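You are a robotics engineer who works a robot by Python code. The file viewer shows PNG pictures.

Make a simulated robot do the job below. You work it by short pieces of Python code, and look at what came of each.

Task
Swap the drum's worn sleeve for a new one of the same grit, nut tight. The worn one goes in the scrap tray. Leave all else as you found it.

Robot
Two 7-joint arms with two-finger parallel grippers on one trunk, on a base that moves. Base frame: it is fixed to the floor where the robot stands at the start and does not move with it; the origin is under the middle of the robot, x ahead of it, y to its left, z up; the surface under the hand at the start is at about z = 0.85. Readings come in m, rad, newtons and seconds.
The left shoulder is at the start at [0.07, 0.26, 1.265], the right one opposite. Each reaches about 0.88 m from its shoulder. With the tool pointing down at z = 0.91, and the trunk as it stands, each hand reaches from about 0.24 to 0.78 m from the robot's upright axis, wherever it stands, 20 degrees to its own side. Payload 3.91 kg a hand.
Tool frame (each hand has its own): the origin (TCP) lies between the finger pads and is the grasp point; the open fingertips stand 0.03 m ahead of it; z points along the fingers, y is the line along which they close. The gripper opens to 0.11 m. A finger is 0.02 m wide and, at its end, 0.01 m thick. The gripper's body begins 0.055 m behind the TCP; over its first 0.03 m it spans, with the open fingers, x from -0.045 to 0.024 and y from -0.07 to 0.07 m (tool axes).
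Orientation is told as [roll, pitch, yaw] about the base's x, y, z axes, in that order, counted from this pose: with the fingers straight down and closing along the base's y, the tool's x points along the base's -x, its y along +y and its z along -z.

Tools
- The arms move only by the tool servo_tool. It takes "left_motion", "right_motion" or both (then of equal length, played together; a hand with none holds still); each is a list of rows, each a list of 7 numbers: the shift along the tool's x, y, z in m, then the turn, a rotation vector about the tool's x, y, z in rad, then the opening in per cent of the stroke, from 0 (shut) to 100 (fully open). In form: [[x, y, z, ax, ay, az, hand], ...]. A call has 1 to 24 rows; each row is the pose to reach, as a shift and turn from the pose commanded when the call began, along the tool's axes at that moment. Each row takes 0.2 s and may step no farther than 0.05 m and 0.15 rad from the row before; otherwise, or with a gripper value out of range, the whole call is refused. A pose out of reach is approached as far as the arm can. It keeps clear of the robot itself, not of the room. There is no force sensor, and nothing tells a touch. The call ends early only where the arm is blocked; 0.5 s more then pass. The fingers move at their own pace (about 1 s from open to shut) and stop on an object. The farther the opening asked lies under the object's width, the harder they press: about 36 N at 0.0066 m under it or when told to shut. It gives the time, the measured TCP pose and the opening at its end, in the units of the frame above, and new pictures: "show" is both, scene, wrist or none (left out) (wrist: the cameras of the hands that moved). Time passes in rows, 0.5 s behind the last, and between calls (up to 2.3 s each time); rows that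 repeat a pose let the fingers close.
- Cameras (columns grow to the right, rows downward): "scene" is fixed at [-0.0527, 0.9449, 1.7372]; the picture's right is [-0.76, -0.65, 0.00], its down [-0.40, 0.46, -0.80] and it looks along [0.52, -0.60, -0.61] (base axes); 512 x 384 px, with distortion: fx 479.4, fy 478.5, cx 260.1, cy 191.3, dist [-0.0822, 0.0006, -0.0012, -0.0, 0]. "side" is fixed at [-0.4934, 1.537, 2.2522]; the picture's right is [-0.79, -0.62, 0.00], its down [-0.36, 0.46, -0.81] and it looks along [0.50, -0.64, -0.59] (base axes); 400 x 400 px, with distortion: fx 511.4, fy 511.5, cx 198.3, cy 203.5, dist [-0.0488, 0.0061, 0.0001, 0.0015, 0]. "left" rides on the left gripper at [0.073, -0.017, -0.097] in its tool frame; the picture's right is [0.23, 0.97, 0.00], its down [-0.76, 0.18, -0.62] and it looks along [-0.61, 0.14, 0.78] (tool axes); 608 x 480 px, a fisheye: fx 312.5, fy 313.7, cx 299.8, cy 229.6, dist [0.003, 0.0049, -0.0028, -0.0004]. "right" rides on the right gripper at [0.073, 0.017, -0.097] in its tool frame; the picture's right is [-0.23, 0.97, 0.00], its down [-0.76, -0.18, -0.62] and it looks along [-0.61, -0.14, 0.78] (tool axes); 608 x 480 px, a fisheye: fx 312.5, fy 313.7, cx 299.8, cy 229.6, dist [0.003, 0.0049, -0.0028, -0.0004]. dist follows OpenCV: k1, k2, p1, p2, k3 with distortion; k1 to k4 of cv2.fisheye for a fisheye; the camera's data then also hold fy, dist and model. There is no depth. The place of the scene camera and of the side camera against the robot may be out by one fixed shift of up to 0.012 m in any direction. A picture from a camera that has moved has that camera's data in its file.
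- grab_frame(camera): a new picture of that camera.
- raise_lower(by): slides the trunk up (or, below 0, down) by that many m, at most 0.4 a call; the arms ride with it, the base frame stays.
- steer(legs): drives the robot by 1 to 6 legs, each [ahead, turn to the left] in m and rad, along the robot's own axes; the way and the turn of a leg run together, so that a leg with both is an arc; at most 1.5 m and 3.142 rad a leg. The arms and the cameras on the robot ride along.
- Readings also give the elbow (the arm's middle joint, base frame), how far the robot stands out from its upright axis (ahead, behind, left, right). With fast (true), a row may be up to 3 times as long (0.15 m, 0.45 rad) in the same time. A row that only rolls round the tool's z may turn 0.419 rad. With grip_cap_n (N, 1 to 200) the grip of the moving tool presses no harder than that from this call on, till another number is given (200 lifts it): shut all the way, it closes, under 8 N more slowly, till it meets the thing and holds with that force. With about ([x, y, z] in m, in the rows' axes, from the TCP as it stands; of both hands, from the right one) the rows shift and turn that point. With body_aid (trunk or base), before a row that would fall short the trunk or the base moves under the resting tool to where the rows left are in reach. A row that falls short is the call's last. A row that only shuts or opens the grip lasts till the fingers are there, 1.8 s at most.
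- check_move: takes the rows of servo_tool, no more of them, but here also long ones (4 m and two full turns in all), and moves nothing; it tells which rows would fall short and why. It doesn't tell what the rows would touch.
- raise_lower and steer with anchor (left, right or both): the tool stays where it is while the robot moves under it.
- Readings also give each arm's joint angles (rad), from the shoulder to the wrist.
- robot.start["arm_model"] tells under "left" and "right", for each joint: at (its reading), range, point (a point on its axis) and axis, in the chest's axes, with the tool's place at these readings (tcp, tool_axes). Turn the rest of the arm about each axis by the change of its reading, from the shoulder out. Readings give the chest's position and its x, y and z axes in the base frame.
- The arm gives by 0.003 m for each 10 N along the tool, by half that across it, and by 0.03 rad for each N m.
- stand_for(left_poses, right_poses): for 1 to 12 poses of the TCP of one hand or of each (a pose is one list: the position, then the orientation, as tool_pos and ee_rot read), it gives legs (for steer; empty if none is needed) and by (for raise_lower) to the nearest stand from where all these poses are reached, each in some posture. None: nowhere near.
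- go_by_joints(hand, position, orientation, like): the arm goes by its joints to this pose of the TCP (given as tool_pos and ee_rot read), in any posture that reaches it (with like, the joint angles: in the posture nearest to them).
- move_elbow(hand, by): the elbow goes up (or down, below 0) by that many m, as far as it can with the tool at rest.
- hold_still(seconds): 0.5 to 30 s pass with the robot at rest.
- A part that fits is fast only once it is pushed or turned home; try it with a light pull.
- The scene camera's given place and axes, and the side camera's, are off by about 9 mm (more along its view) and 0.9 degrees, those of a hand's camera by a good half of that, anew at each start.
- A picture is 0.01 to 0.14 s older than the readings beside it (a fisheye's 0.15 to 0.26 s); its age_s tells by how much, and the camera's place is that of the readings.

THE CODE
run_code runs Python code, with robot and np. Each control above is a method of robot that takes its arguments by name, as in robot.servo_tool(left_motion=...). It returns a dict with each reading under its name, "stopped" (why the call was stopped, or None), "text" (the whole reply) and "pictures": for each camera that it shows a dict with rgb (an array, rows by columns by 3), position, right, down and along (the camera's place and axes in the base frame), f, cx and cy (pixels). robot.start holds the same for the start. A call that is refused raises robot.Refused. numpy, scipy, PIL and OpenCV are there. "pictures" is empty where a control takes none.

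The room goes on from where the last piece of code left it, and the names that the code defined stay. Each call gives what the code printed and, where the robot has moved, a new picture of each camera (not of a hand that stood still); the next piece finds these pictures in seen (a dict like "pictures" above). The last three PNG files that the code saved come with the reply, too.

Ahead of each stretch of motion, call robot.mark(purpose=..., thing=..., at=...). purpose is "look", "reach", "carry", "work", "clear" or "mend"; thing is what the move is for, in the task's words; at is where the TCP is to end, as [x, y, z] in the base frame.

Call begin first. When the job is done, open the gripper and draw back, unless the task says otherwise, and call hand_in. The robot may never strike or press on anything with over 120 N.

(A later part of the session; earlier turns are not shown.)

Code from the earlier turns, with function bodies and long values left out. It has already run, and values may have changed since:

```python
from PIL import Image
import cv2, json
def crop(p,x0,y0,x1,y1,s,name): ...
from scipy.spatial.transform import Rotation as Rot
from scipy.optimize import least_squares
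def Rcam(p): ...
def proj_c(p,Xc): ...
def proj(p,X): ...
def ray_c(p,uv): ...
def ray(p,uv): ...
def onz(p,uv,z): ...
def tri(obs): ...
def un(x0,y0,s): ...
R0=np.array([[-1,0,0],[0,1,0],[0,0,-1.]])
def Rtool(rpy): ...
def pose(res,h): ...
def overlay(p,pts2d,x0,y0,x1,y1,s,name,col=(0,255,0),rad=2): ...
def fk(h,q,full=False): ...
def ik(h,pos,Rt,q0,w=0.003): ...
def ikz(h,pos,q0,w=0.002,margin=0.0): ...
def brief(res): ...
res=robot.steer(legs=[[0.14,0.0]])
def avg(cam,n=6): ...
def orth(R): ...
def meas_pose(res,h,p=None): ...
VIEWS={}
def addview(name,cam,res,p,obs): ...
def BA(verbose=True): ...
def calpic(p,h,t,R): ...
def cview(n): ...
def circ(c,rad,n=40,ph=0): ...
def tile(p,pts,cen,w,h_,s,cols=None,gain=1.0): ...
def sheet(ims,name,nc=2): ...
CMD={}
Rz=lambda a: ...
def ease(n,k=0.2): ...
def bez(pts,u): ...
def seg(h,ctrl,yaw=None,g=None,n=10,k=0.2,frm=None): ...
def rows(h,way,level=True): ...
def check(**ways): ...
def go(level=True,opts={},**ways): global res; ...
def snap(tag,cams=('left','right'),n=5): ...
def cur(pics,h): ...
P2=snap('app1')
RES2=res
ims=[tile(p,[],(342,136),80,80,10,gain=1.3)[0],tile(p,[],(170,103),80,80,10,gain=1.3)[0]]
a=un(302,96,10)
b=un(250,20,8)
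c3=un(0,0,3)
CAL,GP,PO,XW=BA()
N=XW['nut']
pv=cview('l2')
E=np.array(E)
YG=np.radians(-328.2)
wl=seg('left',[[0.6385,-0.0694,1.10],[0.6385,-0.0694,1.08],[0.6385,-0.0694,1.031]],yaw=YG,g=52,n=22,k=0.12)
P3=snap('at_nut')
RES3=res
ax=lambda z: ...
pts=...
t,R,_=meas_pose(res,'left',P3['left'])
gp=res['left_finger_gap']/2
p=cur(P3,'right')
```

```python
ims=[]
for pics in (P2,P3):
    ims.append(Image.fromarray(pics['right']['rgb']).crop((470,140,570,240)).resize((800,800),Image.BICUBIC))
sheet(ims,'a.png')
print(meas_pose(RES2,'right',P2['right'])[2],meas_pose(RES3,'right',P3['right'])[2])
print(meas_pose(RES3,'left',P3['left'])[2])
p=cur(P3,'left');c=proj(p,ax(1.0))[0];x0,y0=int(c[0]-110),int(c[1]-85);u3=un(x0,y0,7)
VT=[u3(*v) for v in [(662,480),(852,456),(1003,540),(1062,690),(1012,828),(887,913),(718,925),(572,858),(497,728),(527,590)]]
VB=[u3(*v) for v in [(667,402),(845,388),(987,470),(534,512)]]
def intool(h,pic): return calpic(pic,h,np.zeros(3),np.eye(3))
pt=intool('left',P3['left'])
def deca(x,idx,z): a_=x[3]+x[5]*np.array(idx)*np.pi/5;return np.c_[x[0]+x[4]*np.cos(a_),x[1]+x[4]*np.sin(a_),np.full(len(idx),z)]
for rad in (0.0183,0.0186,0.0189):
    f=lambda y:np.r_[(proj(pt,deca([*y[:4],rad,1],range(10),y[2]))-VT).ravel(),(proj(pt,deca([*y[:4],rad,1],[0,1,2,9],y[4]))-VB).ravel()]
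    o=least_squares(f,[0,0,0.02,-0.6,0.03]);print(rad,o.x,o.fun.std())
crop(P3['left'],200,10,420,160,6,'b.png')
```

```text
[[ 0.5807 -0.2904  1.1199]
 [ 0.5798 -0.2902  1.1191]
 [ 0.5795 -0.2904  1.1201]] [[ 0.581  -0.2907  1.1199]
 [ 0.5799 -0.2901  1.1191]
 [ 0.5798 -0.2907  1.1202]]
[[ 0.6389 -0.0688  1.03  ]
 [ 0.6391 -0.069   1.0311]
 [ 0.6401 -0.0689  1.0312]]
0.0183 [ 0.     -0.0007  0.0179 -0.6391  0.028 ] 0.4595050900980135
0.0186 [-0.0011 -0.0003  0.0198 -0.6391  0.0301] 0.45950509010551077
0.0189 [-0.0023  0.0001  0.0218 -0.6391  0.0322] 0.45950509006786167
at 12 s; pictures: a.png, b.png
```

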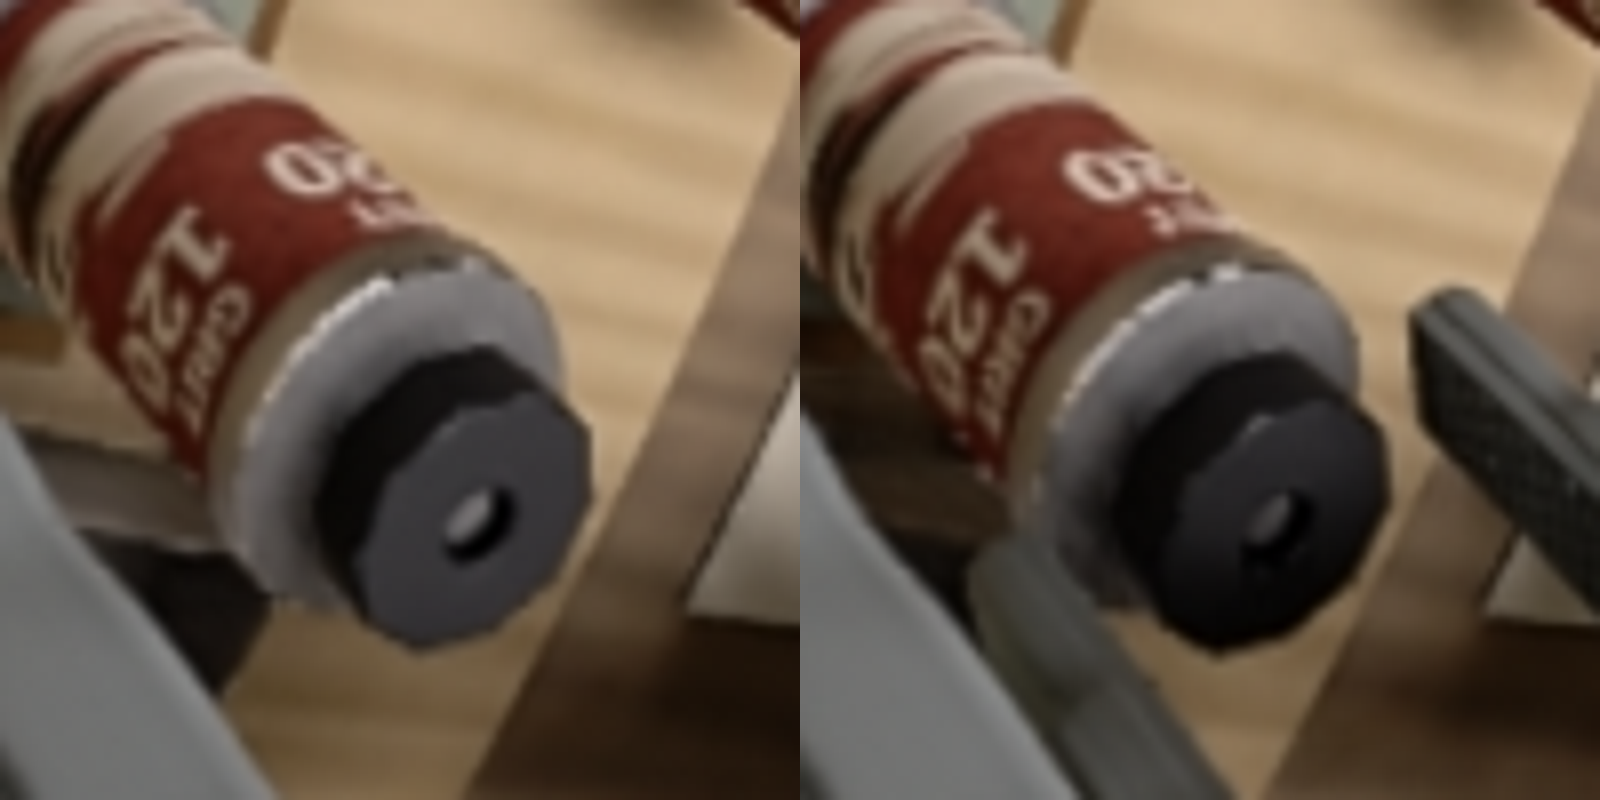

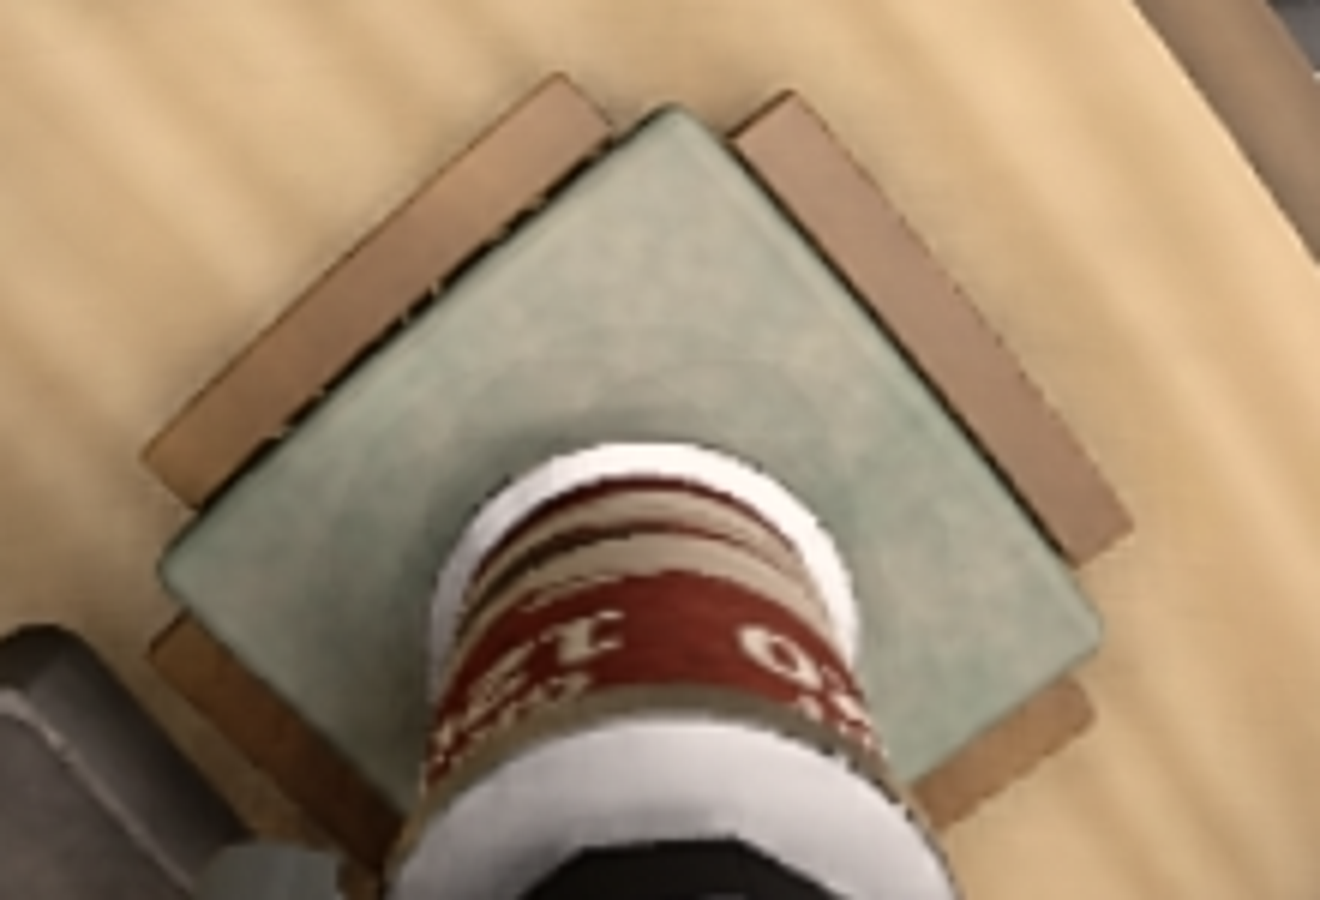

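```python
b=un(200,10,6)
nutuv=proj(pt,o.x[:3])[0]
ims=[tile(P3['left']|{},[],(473,219),70,70,10,gain=1.3)[0],tile(P3['left'],[],(38,166),70,70,10,gain=1.3)[0],tile(P3['right'],[],(545,185),70,70,10,gain=1.6)[0],tile(P3['left'],[],(380,200),70,70,10,gain=1.6)[0]]
sheet(ims,'a.png')
```

```text
at 12 s; pictures: a.png
```

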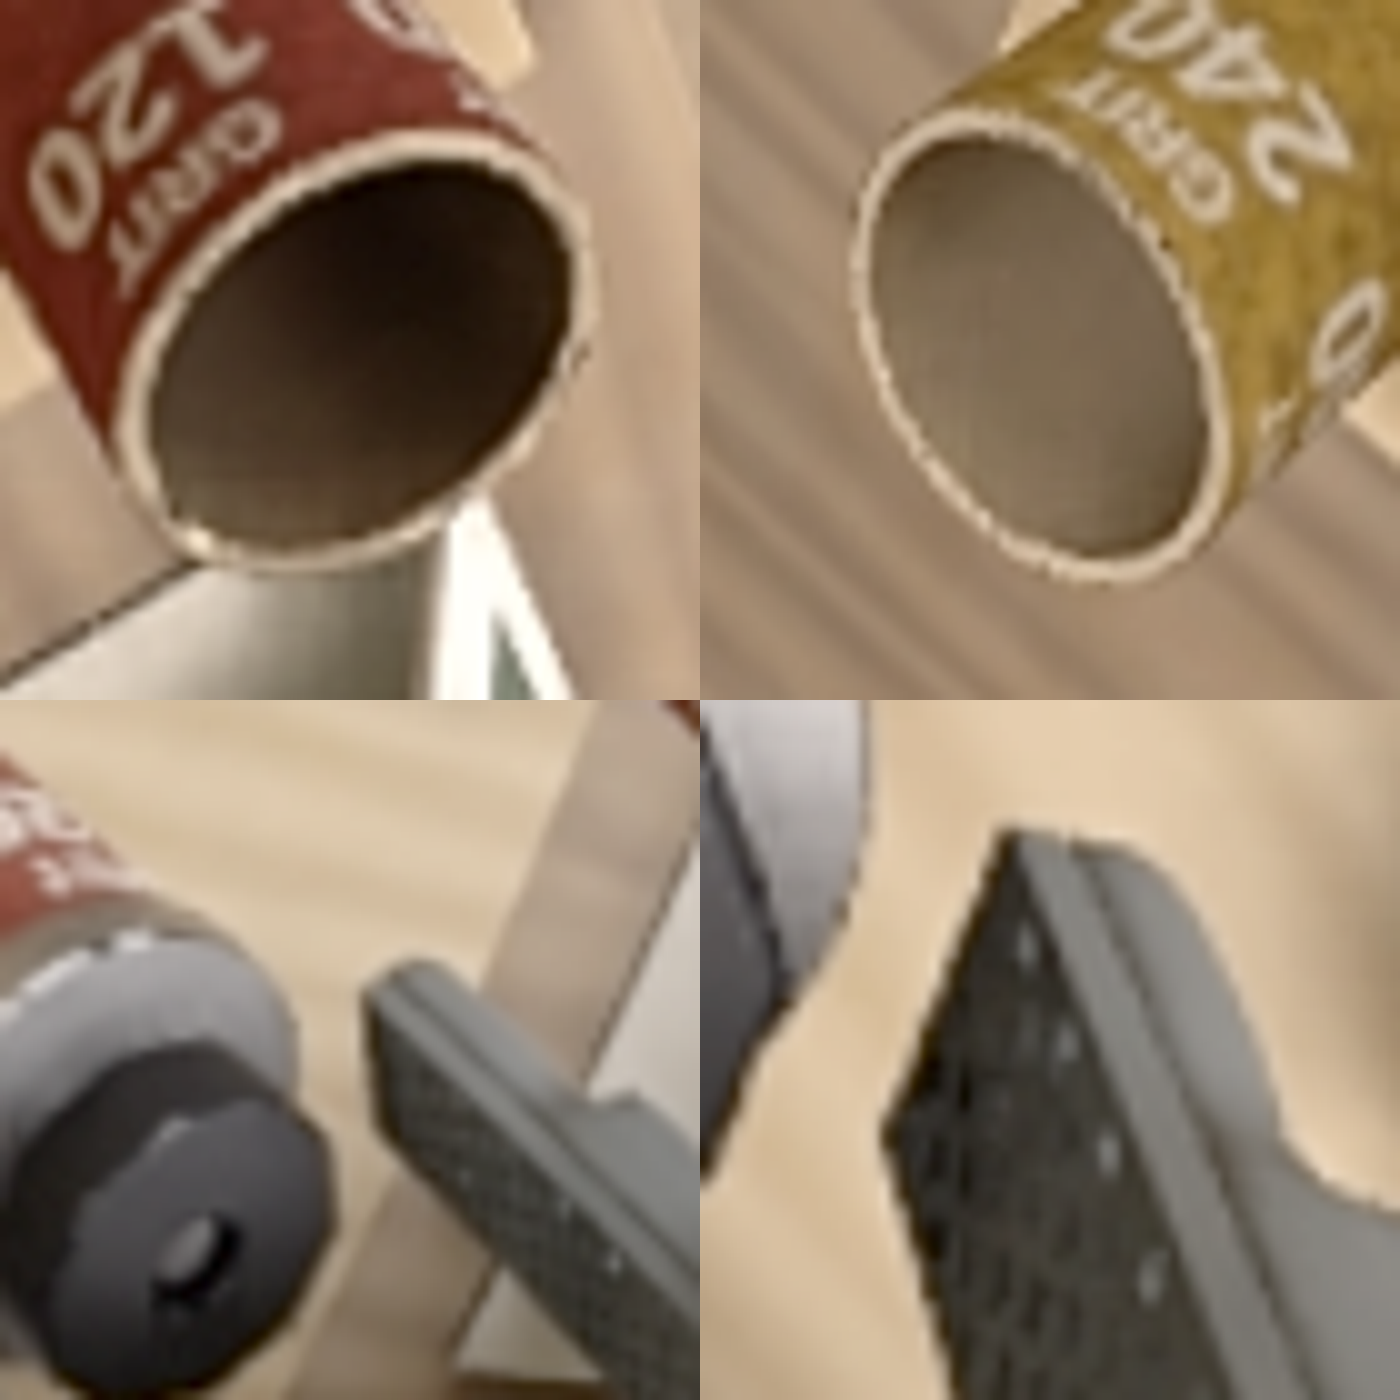

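```python
ur=un(510,150,10);ul=un(345,165,10)
addview('l3','left',RES3,P3['left'],dict(nut=nutuv,red=un(438,184,10)(355,350),yel=un(3,131,10)(342,347),c_r_n=b(558,72),c_r_f=b(141,460),c_n_r=b(792,90),c_n_l=b(1133,527),c_l_n=b(1097,716),c_f_r=b(148,655),f1=ul(305,130),f2=ul(182,435)))
VIEWS['r2']['obs'].update(f1=ur(362,292)+[0.15,-0.1],f2=ur(380,432)+[0.15,-0.1])
CAL,GP,PO,XW=BA()
t,R=PO['l3']
for k in ('nut','f1','f2'): print(k,R.T@(XW[k]-t))
print(t,Rot.from_matrix(R@(Rz(YG)@R0).T).as_rotvec())
def edgefit(pics,curves,x0,search=2.0,it=4,prior=None,show=False):
    """curves(x)-> list over pics of list of (Nx3 points, Nx3 nearby points along the curve, channel weights, sign)"""
    from scipy.ndimage import map_coordinates,gaussian_filter
    x=np.array(x0,float)
    for _ in range(it):
        M=[]
        for p,cs in zip(pics,curves(x)):
            m=[]
            for X,X2,w,sg in cs:
                img=gaussian_filter(p['rgb'].astype(float)@np.array(w,float),0.6)
                u=proj(p,X);tg=proj(p,X2)-u;tg/=np.linalg.norm(tg,axis=1)[:,None];n=np.c_[-tg[:,1],tg[:,0]]
                ss=np.arange(-search,search+.01,0.1)
                Q=u[:,None,:]+ss[None,:,None]*n[:,None,:]
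                f=lambda d:map_coordinates(img,[(Q+d*n[:,None,:])[...,1],(Q+d*n[:,None,:])[...,0]],order=3,mode='nearest')
                G=f(.5)-f(-.5);G=np.abs(G) if sg==0 else G*sg
                k=G.argmax(1);ok=(k>0)&(k<len(ss)-1)&(G.max(1)>3)
                m.append((u+ss[k][:,None]*n,n,ok))
            M.append(m)
        def F(y):
            out=[(((proj(p,c[0])-e)*n).sum(1)*ok) for p,cs,m in zip(pics,curves(y),M) for c,(e,n,ok) in zip(cs,m)]
            if prior is not None: out.append((y-np.array(x0))/np.array(prior)*0.3)
            return np.concatenate(out)
        o=least_squares(F,x,loss='cauchy',f_scale=0.4,x_scale=0.001);x=o.x
    return x,np.median(np.abs(o.fun[o.fun!=0])),sum(int(ok.sum()) for m in M for e,n,ok in m)
def arc(c,rad,a0,a1,n=24,w=(.33,.33,.33),sg=0):
    a=np.linspace(a0,a1,n);f=lambda a:np.c_[c[0]+rad*np.cos(a),c[1]+rad*np.sin(a),np.full(n,c[2])]
    return f(a),f(a+.01),w,sg
def az(p,c): d=p['position']-np.array(c);return np.arctan2(d[1],d[0])
N=XW['nut']
pics=[cview(n) for n in ('r0','r1','l0','l2','r2','l3')]
def cv_(x):
    out=[]
    for p in pics:
        a0=az(p,N)
        out.append([arc([x[0],x[1],x[2]],x[4],a0-1.9,a0-1.65,5),arc([x[0],x[1],x[2]],x[4],a0+1.65,a0+1.9,5),arc([x[0],x[1],x[3]],x[4],a0-0.9,a0+0.9,16,w=(-.5,1,0)),
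                    arc([x[0],x[1],x[3]],x[4],a0-1.35,a0-1.2,3),arc([x[0],x[1],x[3]],x[4],a0+1.2,a0+1.35,3)])
    return out
xw,e,n=edgefit(pics,cv_,[N[0],N[1],0.998,0.991,0.0253],search=1.5);print('washer',xw,e,n)
ims=[tile(p,[circ([*xw[:2],xw[2]],xw[4]),circ([*xw[:2],xw[3]],xw[4]),circ(N,0.0184,10,np.radians(-4.2)),circ(N-[0,0,0.01],0.0184,10,np.radians(-4.2))],proj(p,N-[0,0,.01])[0],w,w,sc,gain=1.3)[0] for p,w,sc in ((pics[1],80,10),(pics[2],80,10),(pics[4],80,10),(pics[5],133,6))]
sheet(ims,'a.png')
```

```text
r0 {'c_r_n': (0.0, 0.8)} rms 0.23
l0 {'c_r_n': (0.0, -0.7)} rms 0.31
s0 {'b_nl': (-0.1, -0.9)} rms 0.36
d0 {} rms 0.1
r1 {'c_r_f': (0.3, 0.8)} rms 0.28
l1 {'c_f_r': (0.5, -0.7)} rms 0.3
l2 {} rms 0.29
r2 {} rms 0.22
l3 {} rms 0.28
right grip [[0.6, 0.1], [-0.2, 0.4], [0.1, -0.0], [-0.0, -0.8], [0.0, -0.2], [-0.2, -0.2], [0.1, 0.1], [0.0, 0.2]]
left grip [[0.9, 0.3], [-0.3, 1.2], [0.5, -0.6], [-0.1, -0.2], [-0.1, -0.0], [0.2, -0.2], [-0.1, 0.0], [-0.2, 0.3]]
left [-0.0007 -0.0072 -0.0049 -0.0025  0.002   0.0069] +- [0.0005 0.0003 0.001  0.0016 0.0014 0.0012]
right [ 0.0005  0.0049  0.0019 -0.0001  0.0012 -0.0095] +- [0.0005 0.0003 0.001  0.0018 0.0016 0.0012]
scene [ 0.0059 -0.0024 -0.0034 -0.0033  0.0009 -0.0109] +- [0.0068 0.0049 0.0066 0.0043 0.0043 0.0051]
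side [-0.0003  0.0011 -0.0006 -0.0063 -0.0023 -0.0012] +- [0.007  0.0071 0.0071 0.0033 0.0032 0.0098]
grip [ 0.0095  0.      0.03    0.0553  0.0225  0.0253  0.0461 -0.0627]
b_fl [0.904  0.1228 0.8566] [0.0011 0.0008 0.0016]
b_fr [ 0.8743 -0.2966  0.8565] [0.0011 0.0008 0.0015]
b_nl [0.5448 0.1479 0.8564] [0.0007 0.0006 0.0015]
b_nr [ 0.5166 -0.2712  0.8563] [0.0006 0.0006 0.0015]
blue [ 0.589  -0.2171  0.9415] [0.0008 0.0006 0.002 ]
c_f_l [ 0.7047 -0.0334  0.8634] [0.0006 0.0005 0.0014]
c_f_r [ 0.6994 -0.1138  0.8633] [0.0006 0.0005 0.0014]
c_l_f [ 0.6845 -0.0099  0.8632] [0.0006 0.0005 0.0014]
c_l_n [ 0.6038 -0.0041  0.8632] [0.0006 0.0005 0.0014]
c_n_l [ 0.5811 -0.0243  0.8629] [0.0005 0.0005 0.0014]
c_n_r [ 0.575  -0.1057  0.8634] [0.0005 0.0005 0.0014]
c_r_f [ 0.6761 -0.1344  0.8632] [0.0006 0.0005 0.0014]
c_r_n [ 0.5953 -0.129   0.8632] [0.0005 0.0005 0.0014]
card [0.7696 0.1822 0.8517] [0.0022 0.004  0.0037]
f1 [ 0.6149 -0.051   1.003 ] [0.0006 0.0011 0.0019]
f2 [ 0.6303 -0.0416  1.0037] [0.0008 0.0013 0.002 ]
nut [ 0.6395 -0.0693  1.0114] [0.0005 0.0004 0.0012]
red [0.5854 0.08   0.94  ] [0.0005 0.0005 0.0013]
yel [ 0.8106 -0.2325  0.9389] [0.0009 0.0006 0.0014]
nut [-0.0011 -0.0002  0.0202]
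f1 [0.0101 0.0282 0.0286]
f2 [-0.0079  0.0281  0.0279]
[ 0.6384 -0.0697  1.0316] [ 0.0002 -0.0011  0.0014]
washer [ 0.6399 -0.0692  0.9954  0.9931  0.0253] 0.20907670589766156 185
at 12 s; pictures: a.png
```

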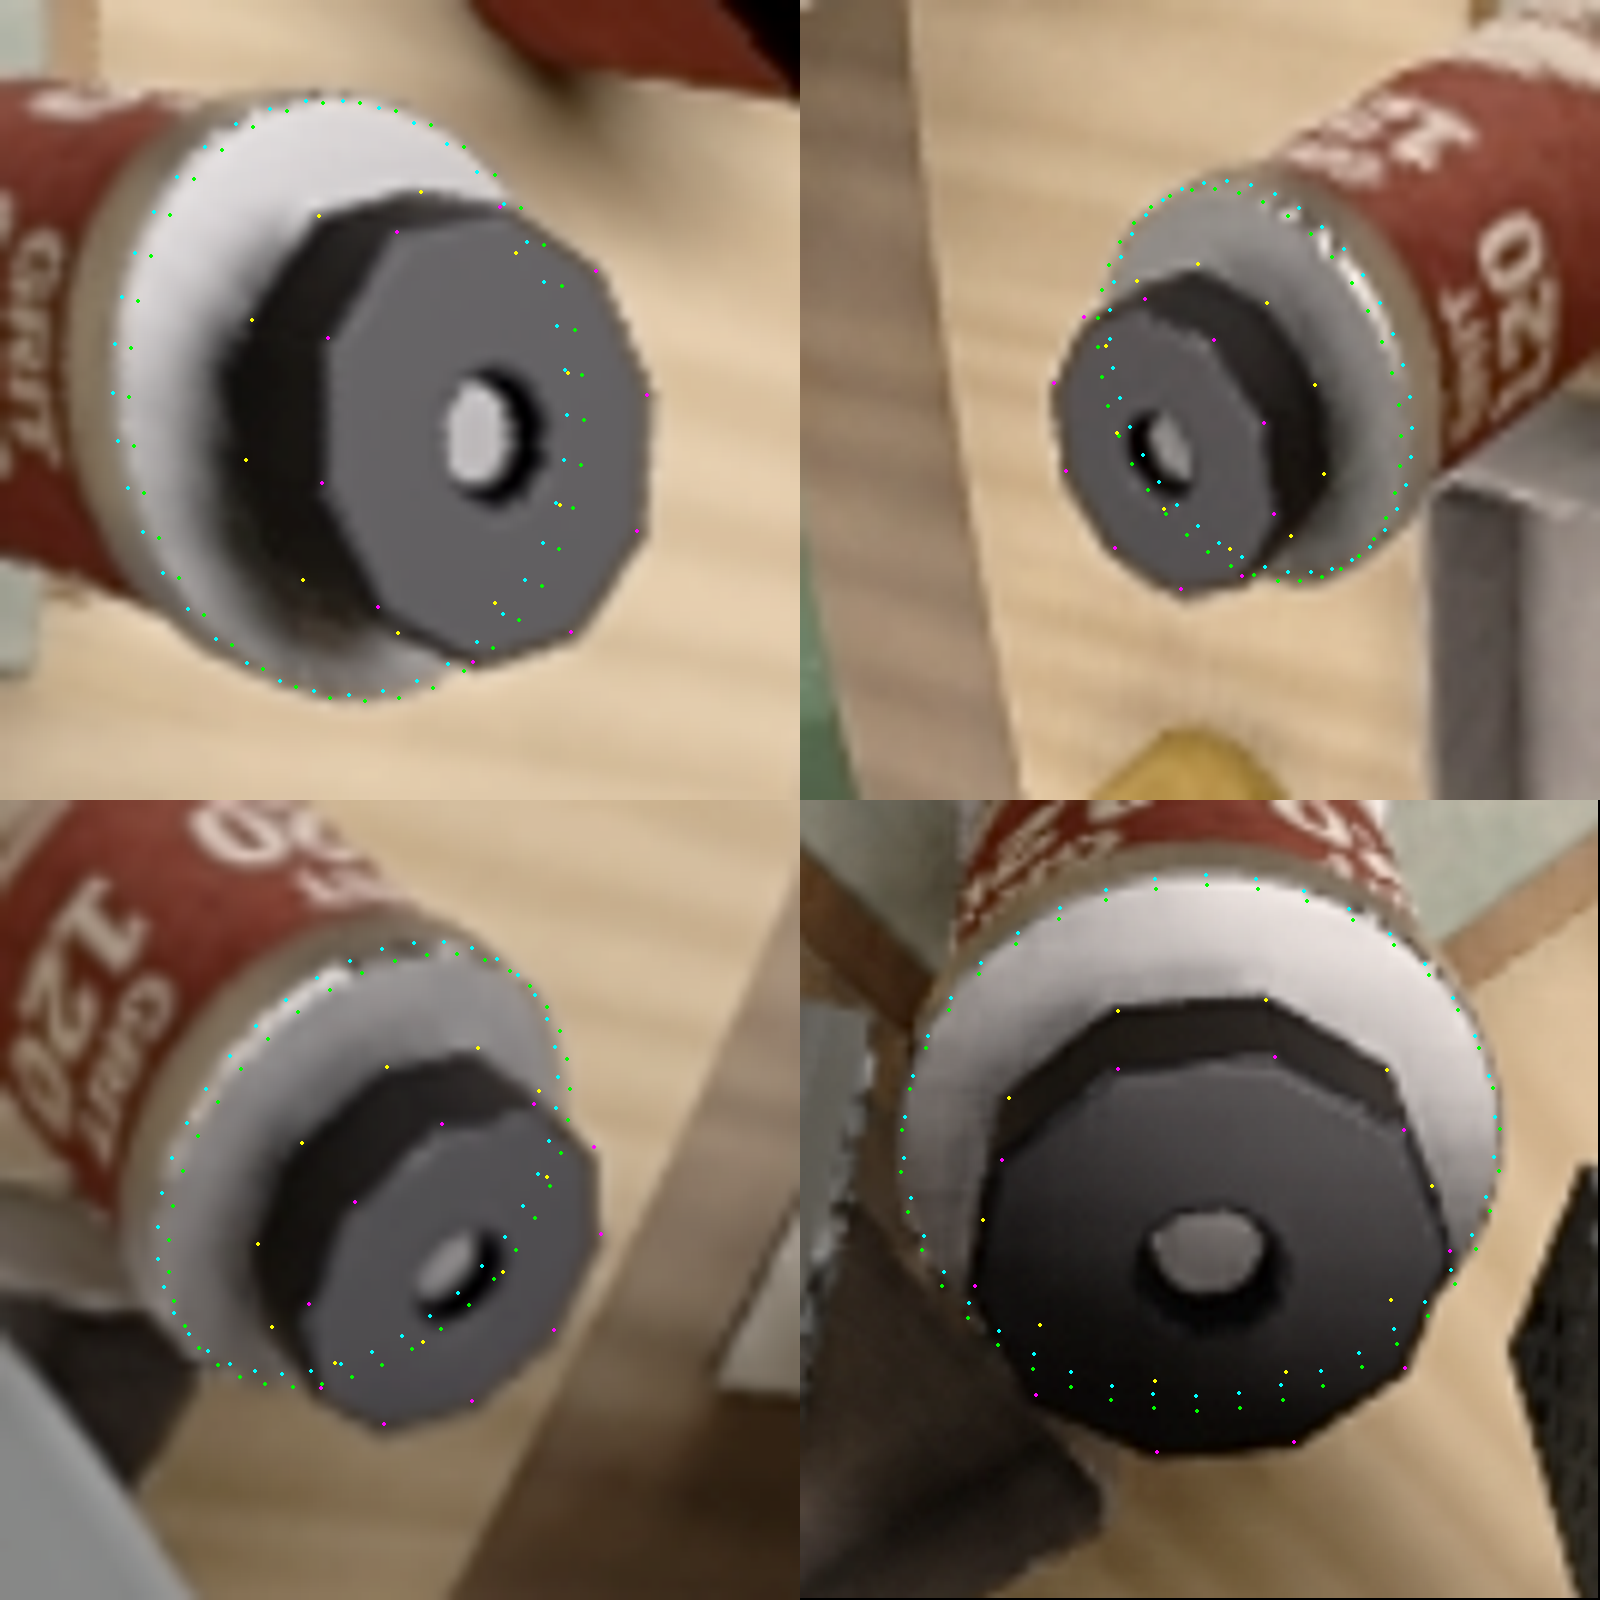

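```python
c=CMD['left'];PN=c['t']+c['R']@np.array([-0.0009,-0.0002,0.0025])
wl=[(PN,YG,52),(PN,YG,0)]
go(left=wl)
P4=snap('nut_gripped');RES4=res
ims=[tile(P4['left'],[],(313,175),160,160,5,gain=1.4)[0],tile(P4['right'],[],(520,185),100,100,8,gain=1.4)[0]]
sheet(ims,'a.png')
```

```text
left cmd [ 0.6394 -0.0691  1.0285] -5.728 meas-cmd mm [ 0.2 -0.8 -0.8] rot [ 0.0014 -0.0004  0.0002] gap 0.0364 q [1.976, -0.26, -2.133, 1.422, -0.956, 0.48, -2.433]
t 13.1 stopped None chest [0.1384, -0.0001, 1.2658]
at 13 s; pictures: scene, left, side, a.png
```

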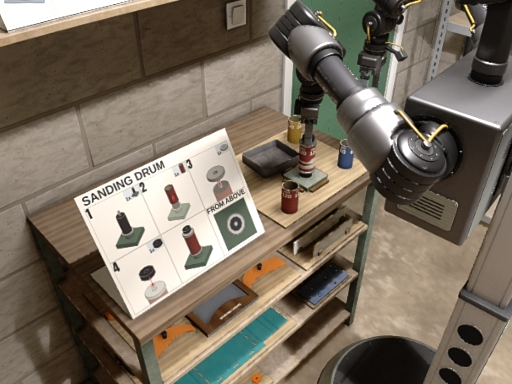

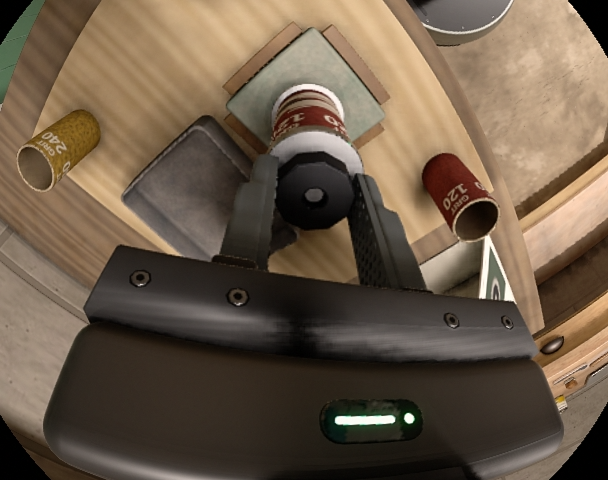

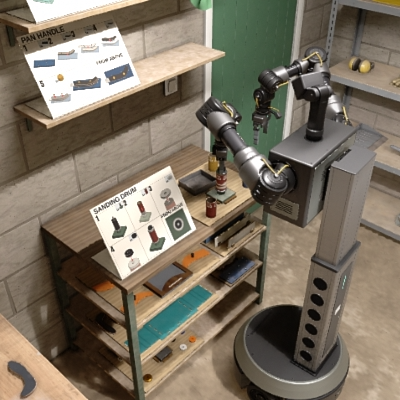

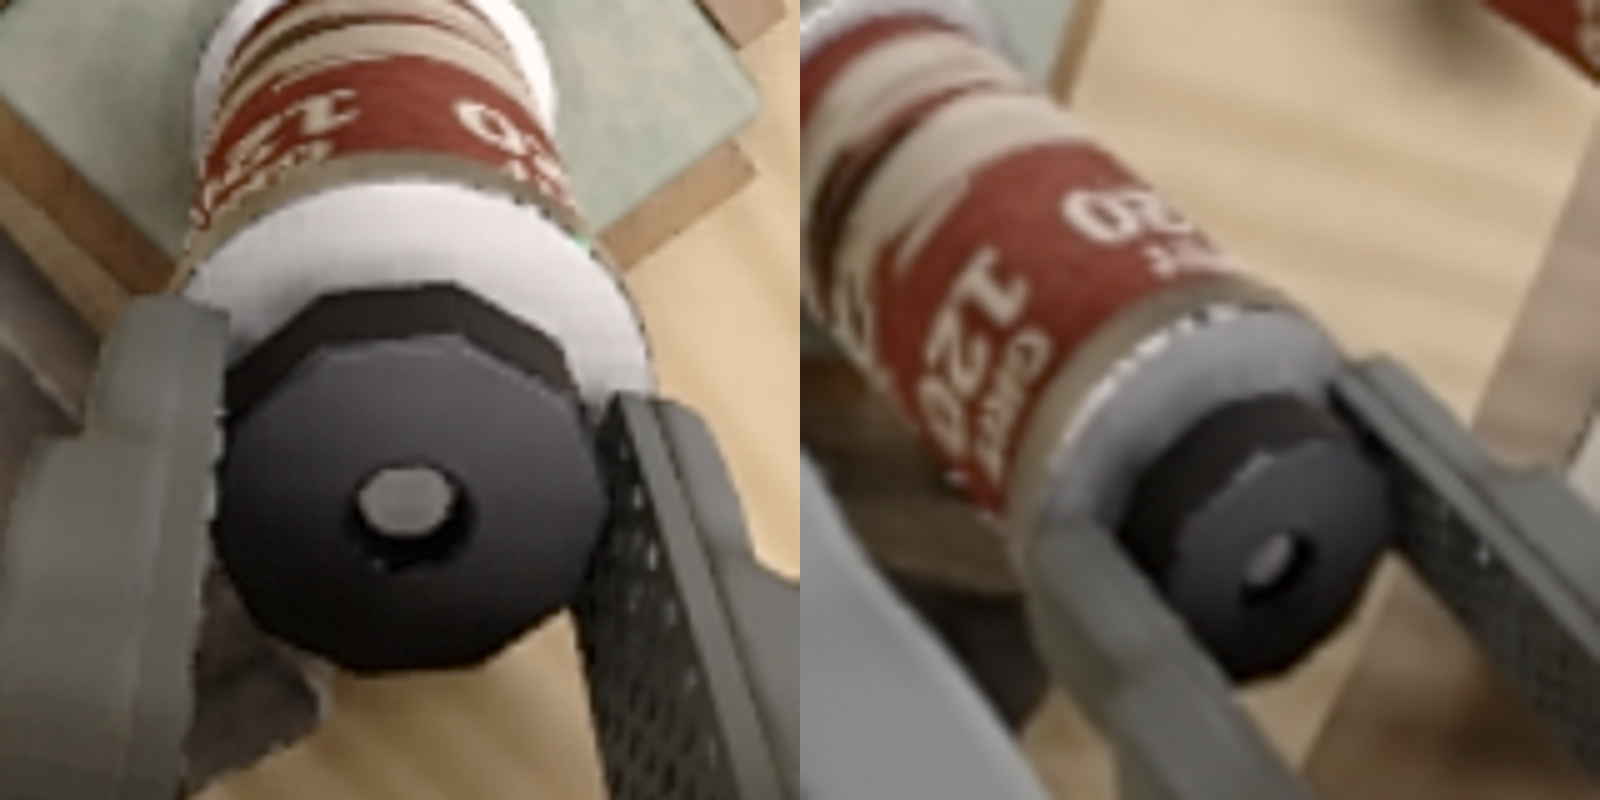

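```python
robot.mark(purpose='work',thing='nut',at=PN.tolist())
wl=[(PN,YG+d,0) for d in (0.06,0.16,0.30,0.445,0.59)]
go(left=wl)
P5=snap('turn1');RES5=res
ims=[tile(P5['left'],[],(313,175),160,160,5,gain=1.4)[0],tile(P5['right'],[],(500,165),160,160,5,gain=1.4)[0],tile(P4['left'],[],(313,175),160,160,5,gain=1.4)[0],tile(P4['right'],[],(500,165),160,160,5,gain=1.4)[0]]
sheet(ims,'a.png')
```

```text
left cmd [ 0.6394 -0.0691  1.0285] -5.138 meas-cmd mm [ 0.3 -0.7 -0.7] rot [0.0004 0.0014 0.0009] gap 0.0364 q [1.916, -0.232, -2.032, 1.396, -1.087, 0.422, -1.908]
t 14.6 stopped None chest [0.1386, -0.0005, 1.2659]
at 15 s; pictures: scene, left, side, a.png
```

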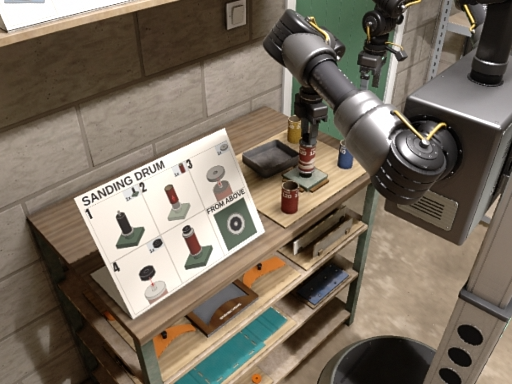

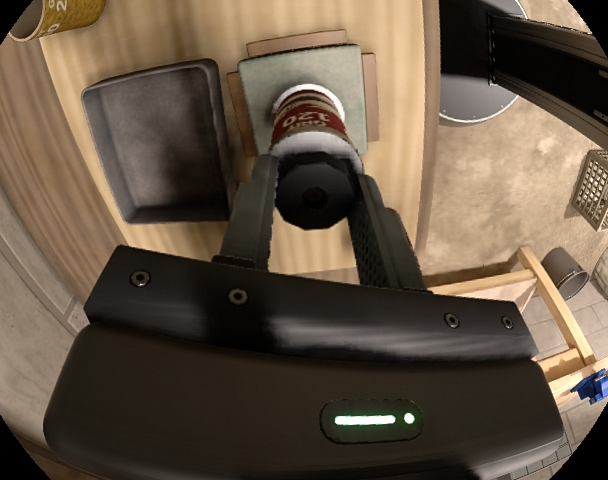

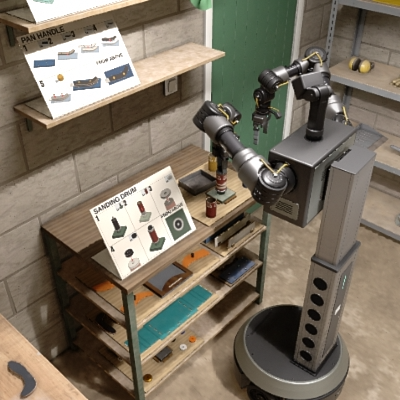

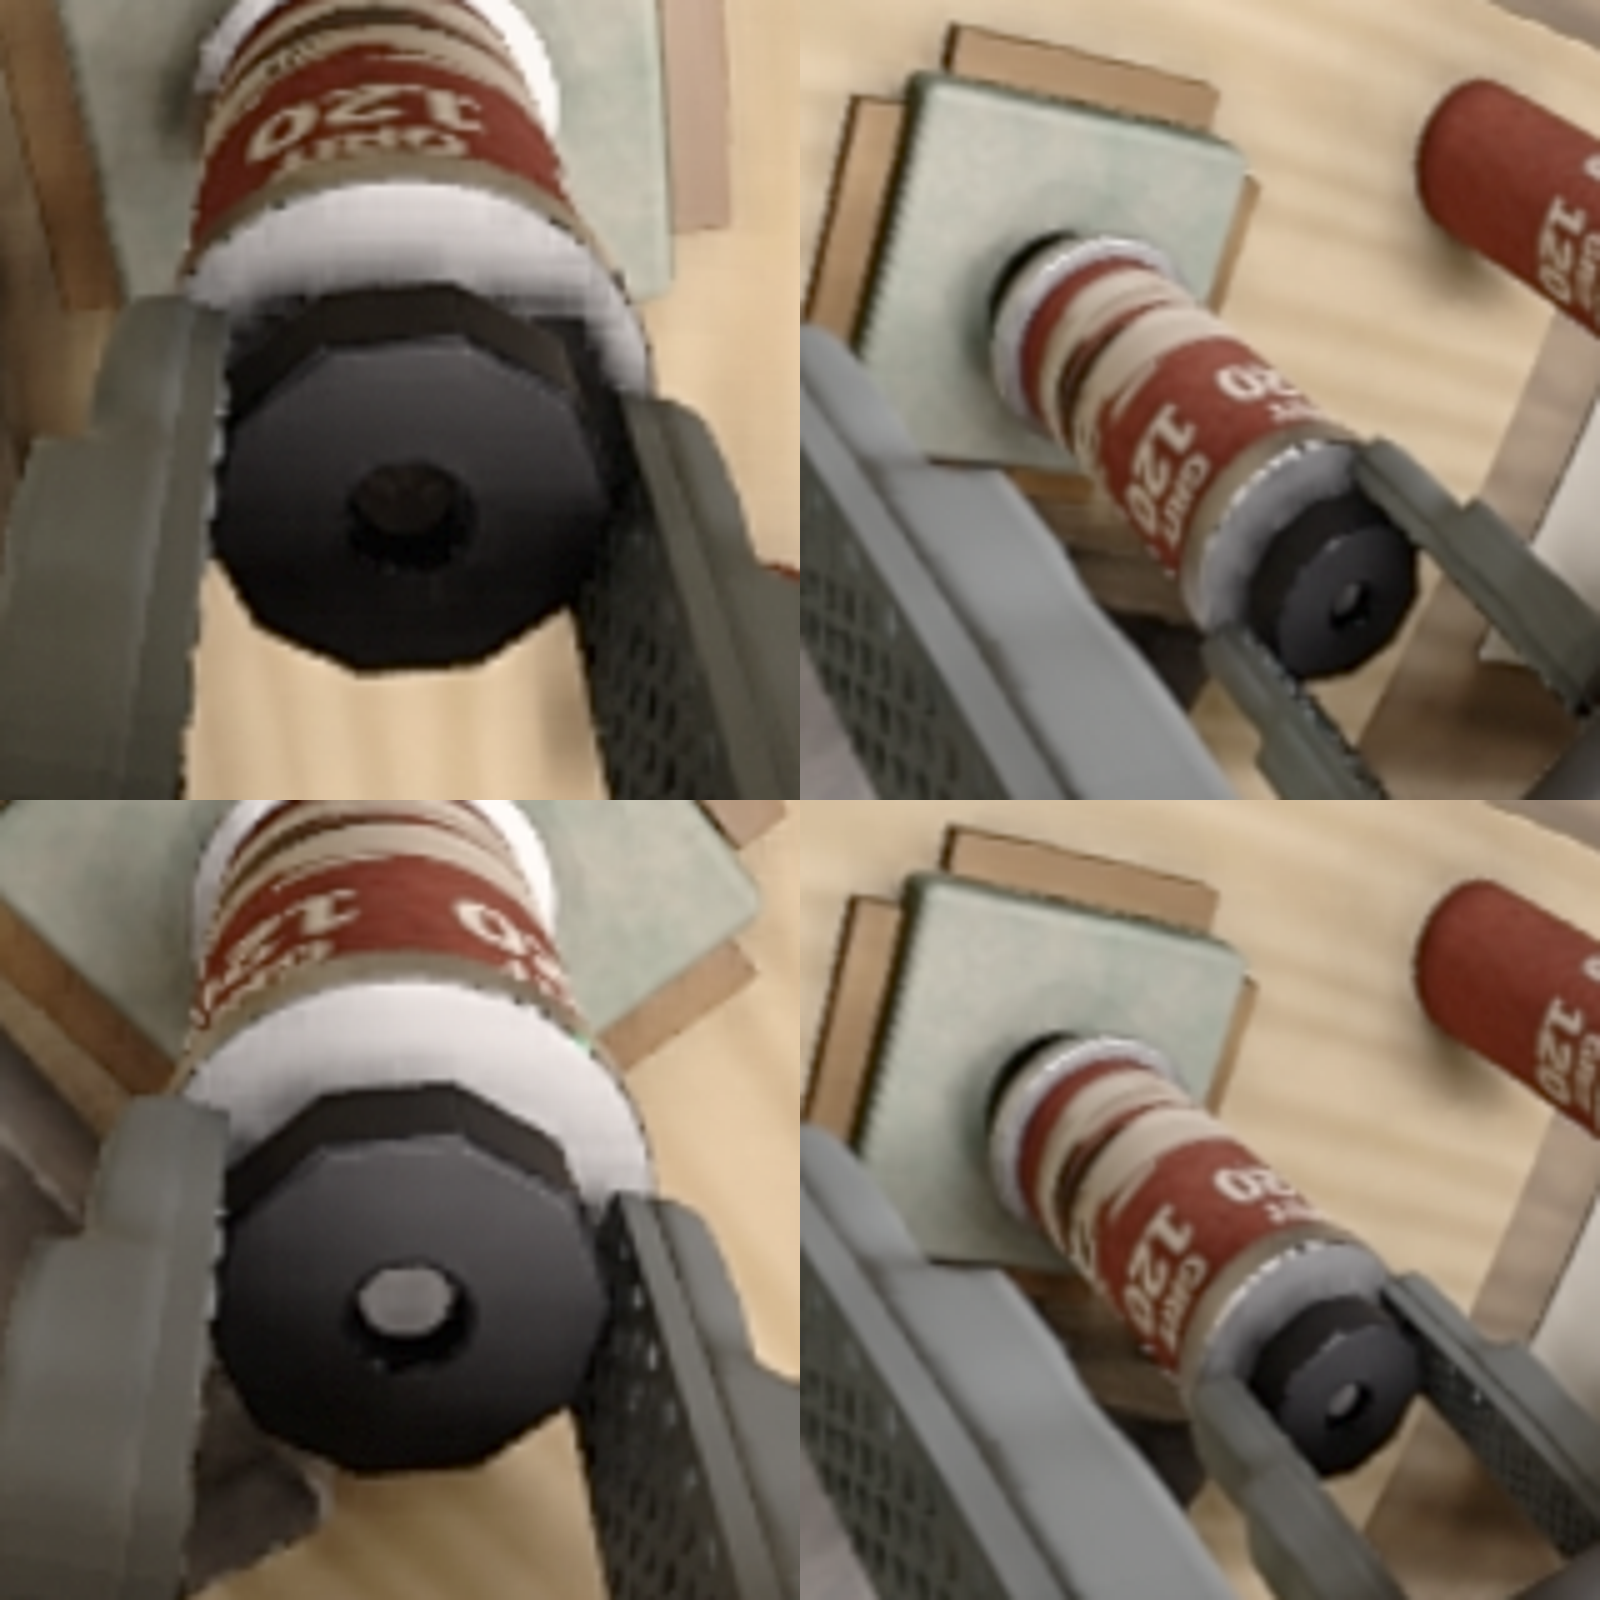

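```python
YE=YG+np.radians(306)
wl=seg('left',[PN],yaw=YE,n=15,k=0.12)
print(check(left=wl))
go(left=wl)
P6=snap('turn2');RES6=res
ims=[tile(P6['left'],[],(313,175),160,160,5,gain=1.4)[0],tile(P6['right'],[],(520,185),100,100,8,gain=1.4)[0],tile(P4['left'],[],(313,175),160,160,5,gain=1.4)[0],tile(P4['right'],[],(520,185),100,100,8,gain=1.4)[0]]
sheet(ims,'a.png')
```

```text
left hand would fall short: row 10, 11, 12, 13, 14, 15 (row 10: the arm would meet the robot's body; short by 0.0 m and 1.658 rad; another posture of the arm reaches the last pose; with body_aid the robot looks for a place from which the rows are in reach)
left cmd [ 0.6394 -0.0691  1.0285] -0.387 meas-cmd mm [-0.1 -0.5  0.8] rot [ 0.0009 -0.002  -0.0024] gap 0.0364 q [1.815, -0.204, -1.857, 1.342, -1.297, 0.305, 2.738]
t 18.4 stopped None chest [0.1374, -0.0006, 1.2647]
at 18 s; pictures: scene, left, side, a.png
```

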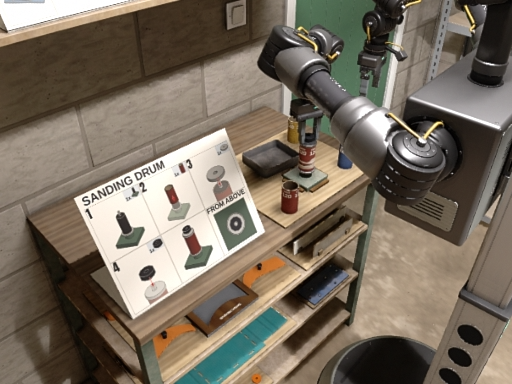

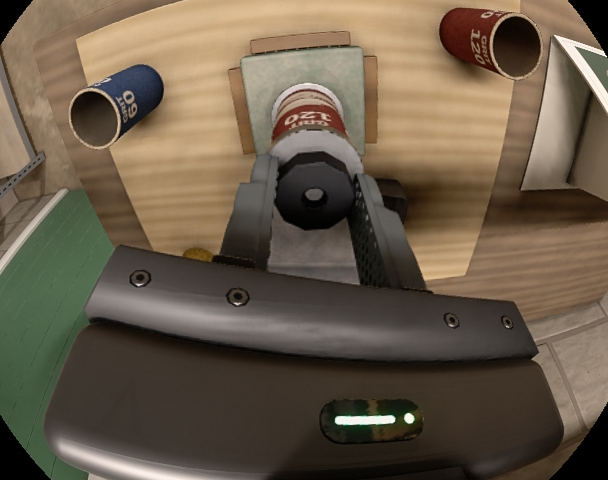

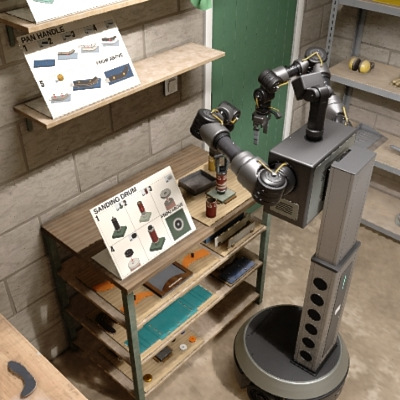

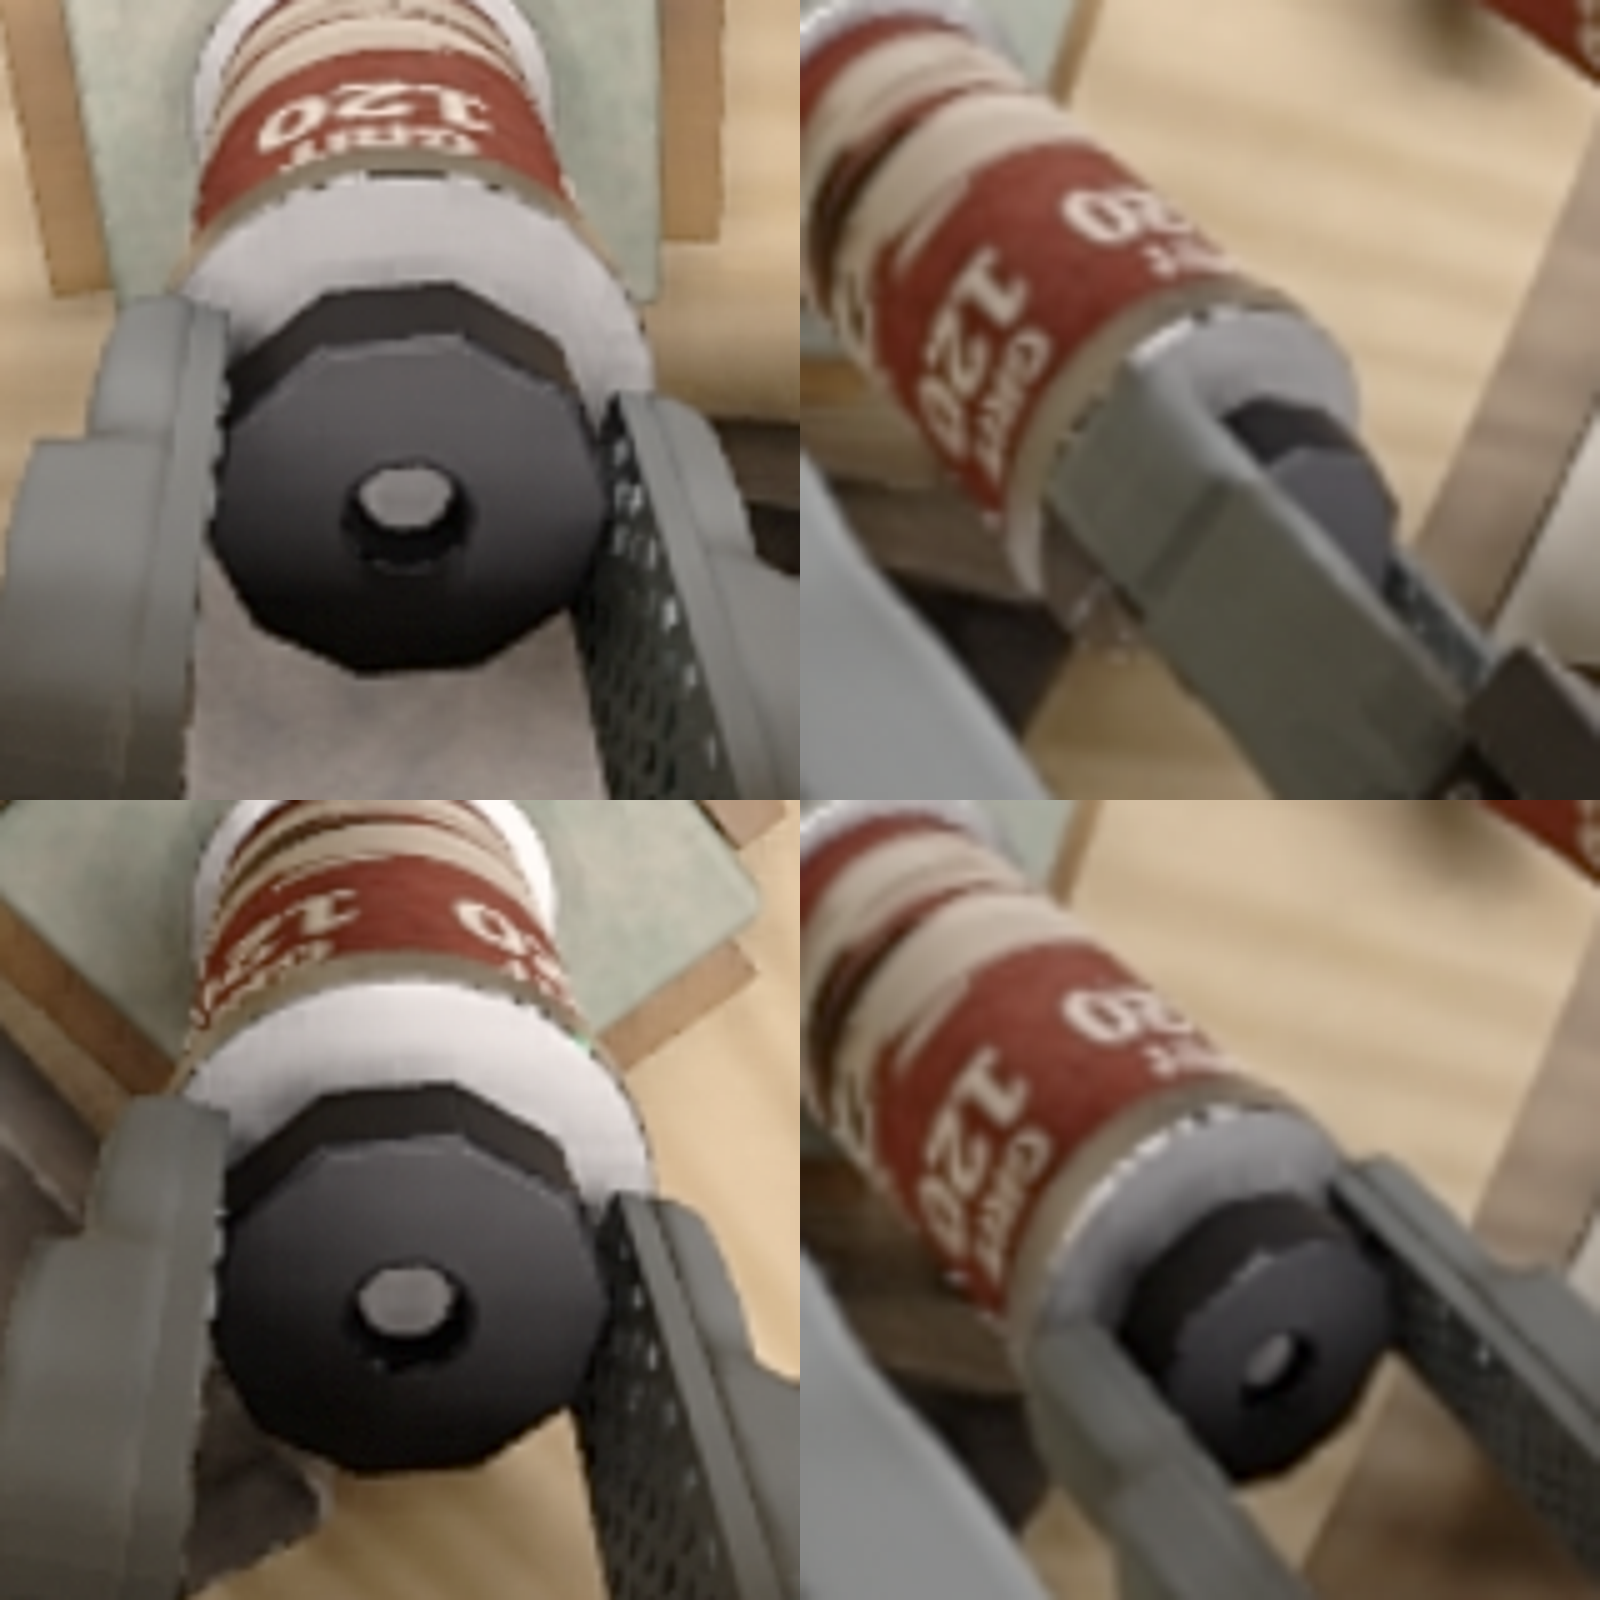

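```python
def rows(h,way,level=True):
    c=CMD[h];out=[];tilt=Rot.from_matrix(c['R']@(Rz(c['yaw'])@R0).T).as_rotvec();n=len(way)
    for i,(p,y,g) in enumerate(way):
        Rn=Rot.from_rotvec(tilt*((1-(i+1)/n) if level else 1)).as_matrix()@Rz(y)@R0
        rv=Rot.from_matrix(c['R'].T@Rn).as_rotvec()
        if np.linalg.norm(tilt)<1e-9: rv=np.array([0,0,-(y-c['yaw'])])
        out.append([*map(float,c['R'].T@(p-c['t'])),*map(float,rv),float(g)])
    return out,dict(t=np.array(way[-1][0],float),R=Rn,yaw=way[-1][1],g=way[-1][2])
Z=np.array([0,0,1.])
go(left=[(PN+0.002*Z,YE,0),(PN+0.004*Z,YE,0)])
P7=snap('pull1');RES7=res
ims=[tile(P7['left'],[],(313,175),160,160,5,gain=1.4)[0],tile(P7['right'],[],(490,150),160,160,5,gain=1.4)[0],tile(P6['left'],[],(313,175),160,160,5,gain=1.4)[0],tile(P6['right'],[],(490,150),160,160,5,gain=1.4)[0]]
sheet(ims,'a.png')
def shift(p,q,box):
    x0,y0,x1,y1=box;A=cv2.cvtColor(p['rgb'],cv2.COLOR_RGB2GRAY).astype(np.float32);B=cv2.cvtColor(q['rgb'],cv2.COLOR_RGB2GRAY).astype(np.float32)
    W=np.array([[1,0,x0],[0,1,y0]],np.float32)
    cc,W=cv2.findTransformECC(A[y0:y1,x0:x1],B,W,cv2.MOTION_TRANSLATION,(3,100,1e-6),None,3)
    return (W[:,2]-[x0,y0]).round(2),round(cc,3)
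for nm,box in dict(sleeve=(478,150,505,180),blue=(340,72,400,140),red=(545,100,600,150),finger=(515,185,560,225)).items(): print(nm,shift(P6['right'],P7['right'],box))
```

```text
left cmd [ 0.6394 -0.0691  1.0325] -0.387 meas-cmd mm [-0.4 -0.4 -3.2] rot [ 0.0017  0.0001 -0.004 ] gap 0.0364 q [1.815, -0.202, -1.854, 1.349, -1.299, 0.304, 2.742]
t 19.1 stopped None chest [0.1383, -0.001, 1.2647]
sleeve (array([0.02, 0.14]), 0.996)
blue (array([-0.  ,  0.15]), 0.998)
red (array([0.05, 0.11]), 0.999)
finger (array([0.04, 0.14]), 0.998)
at 19 s; pictures: scene, side, a.png
```

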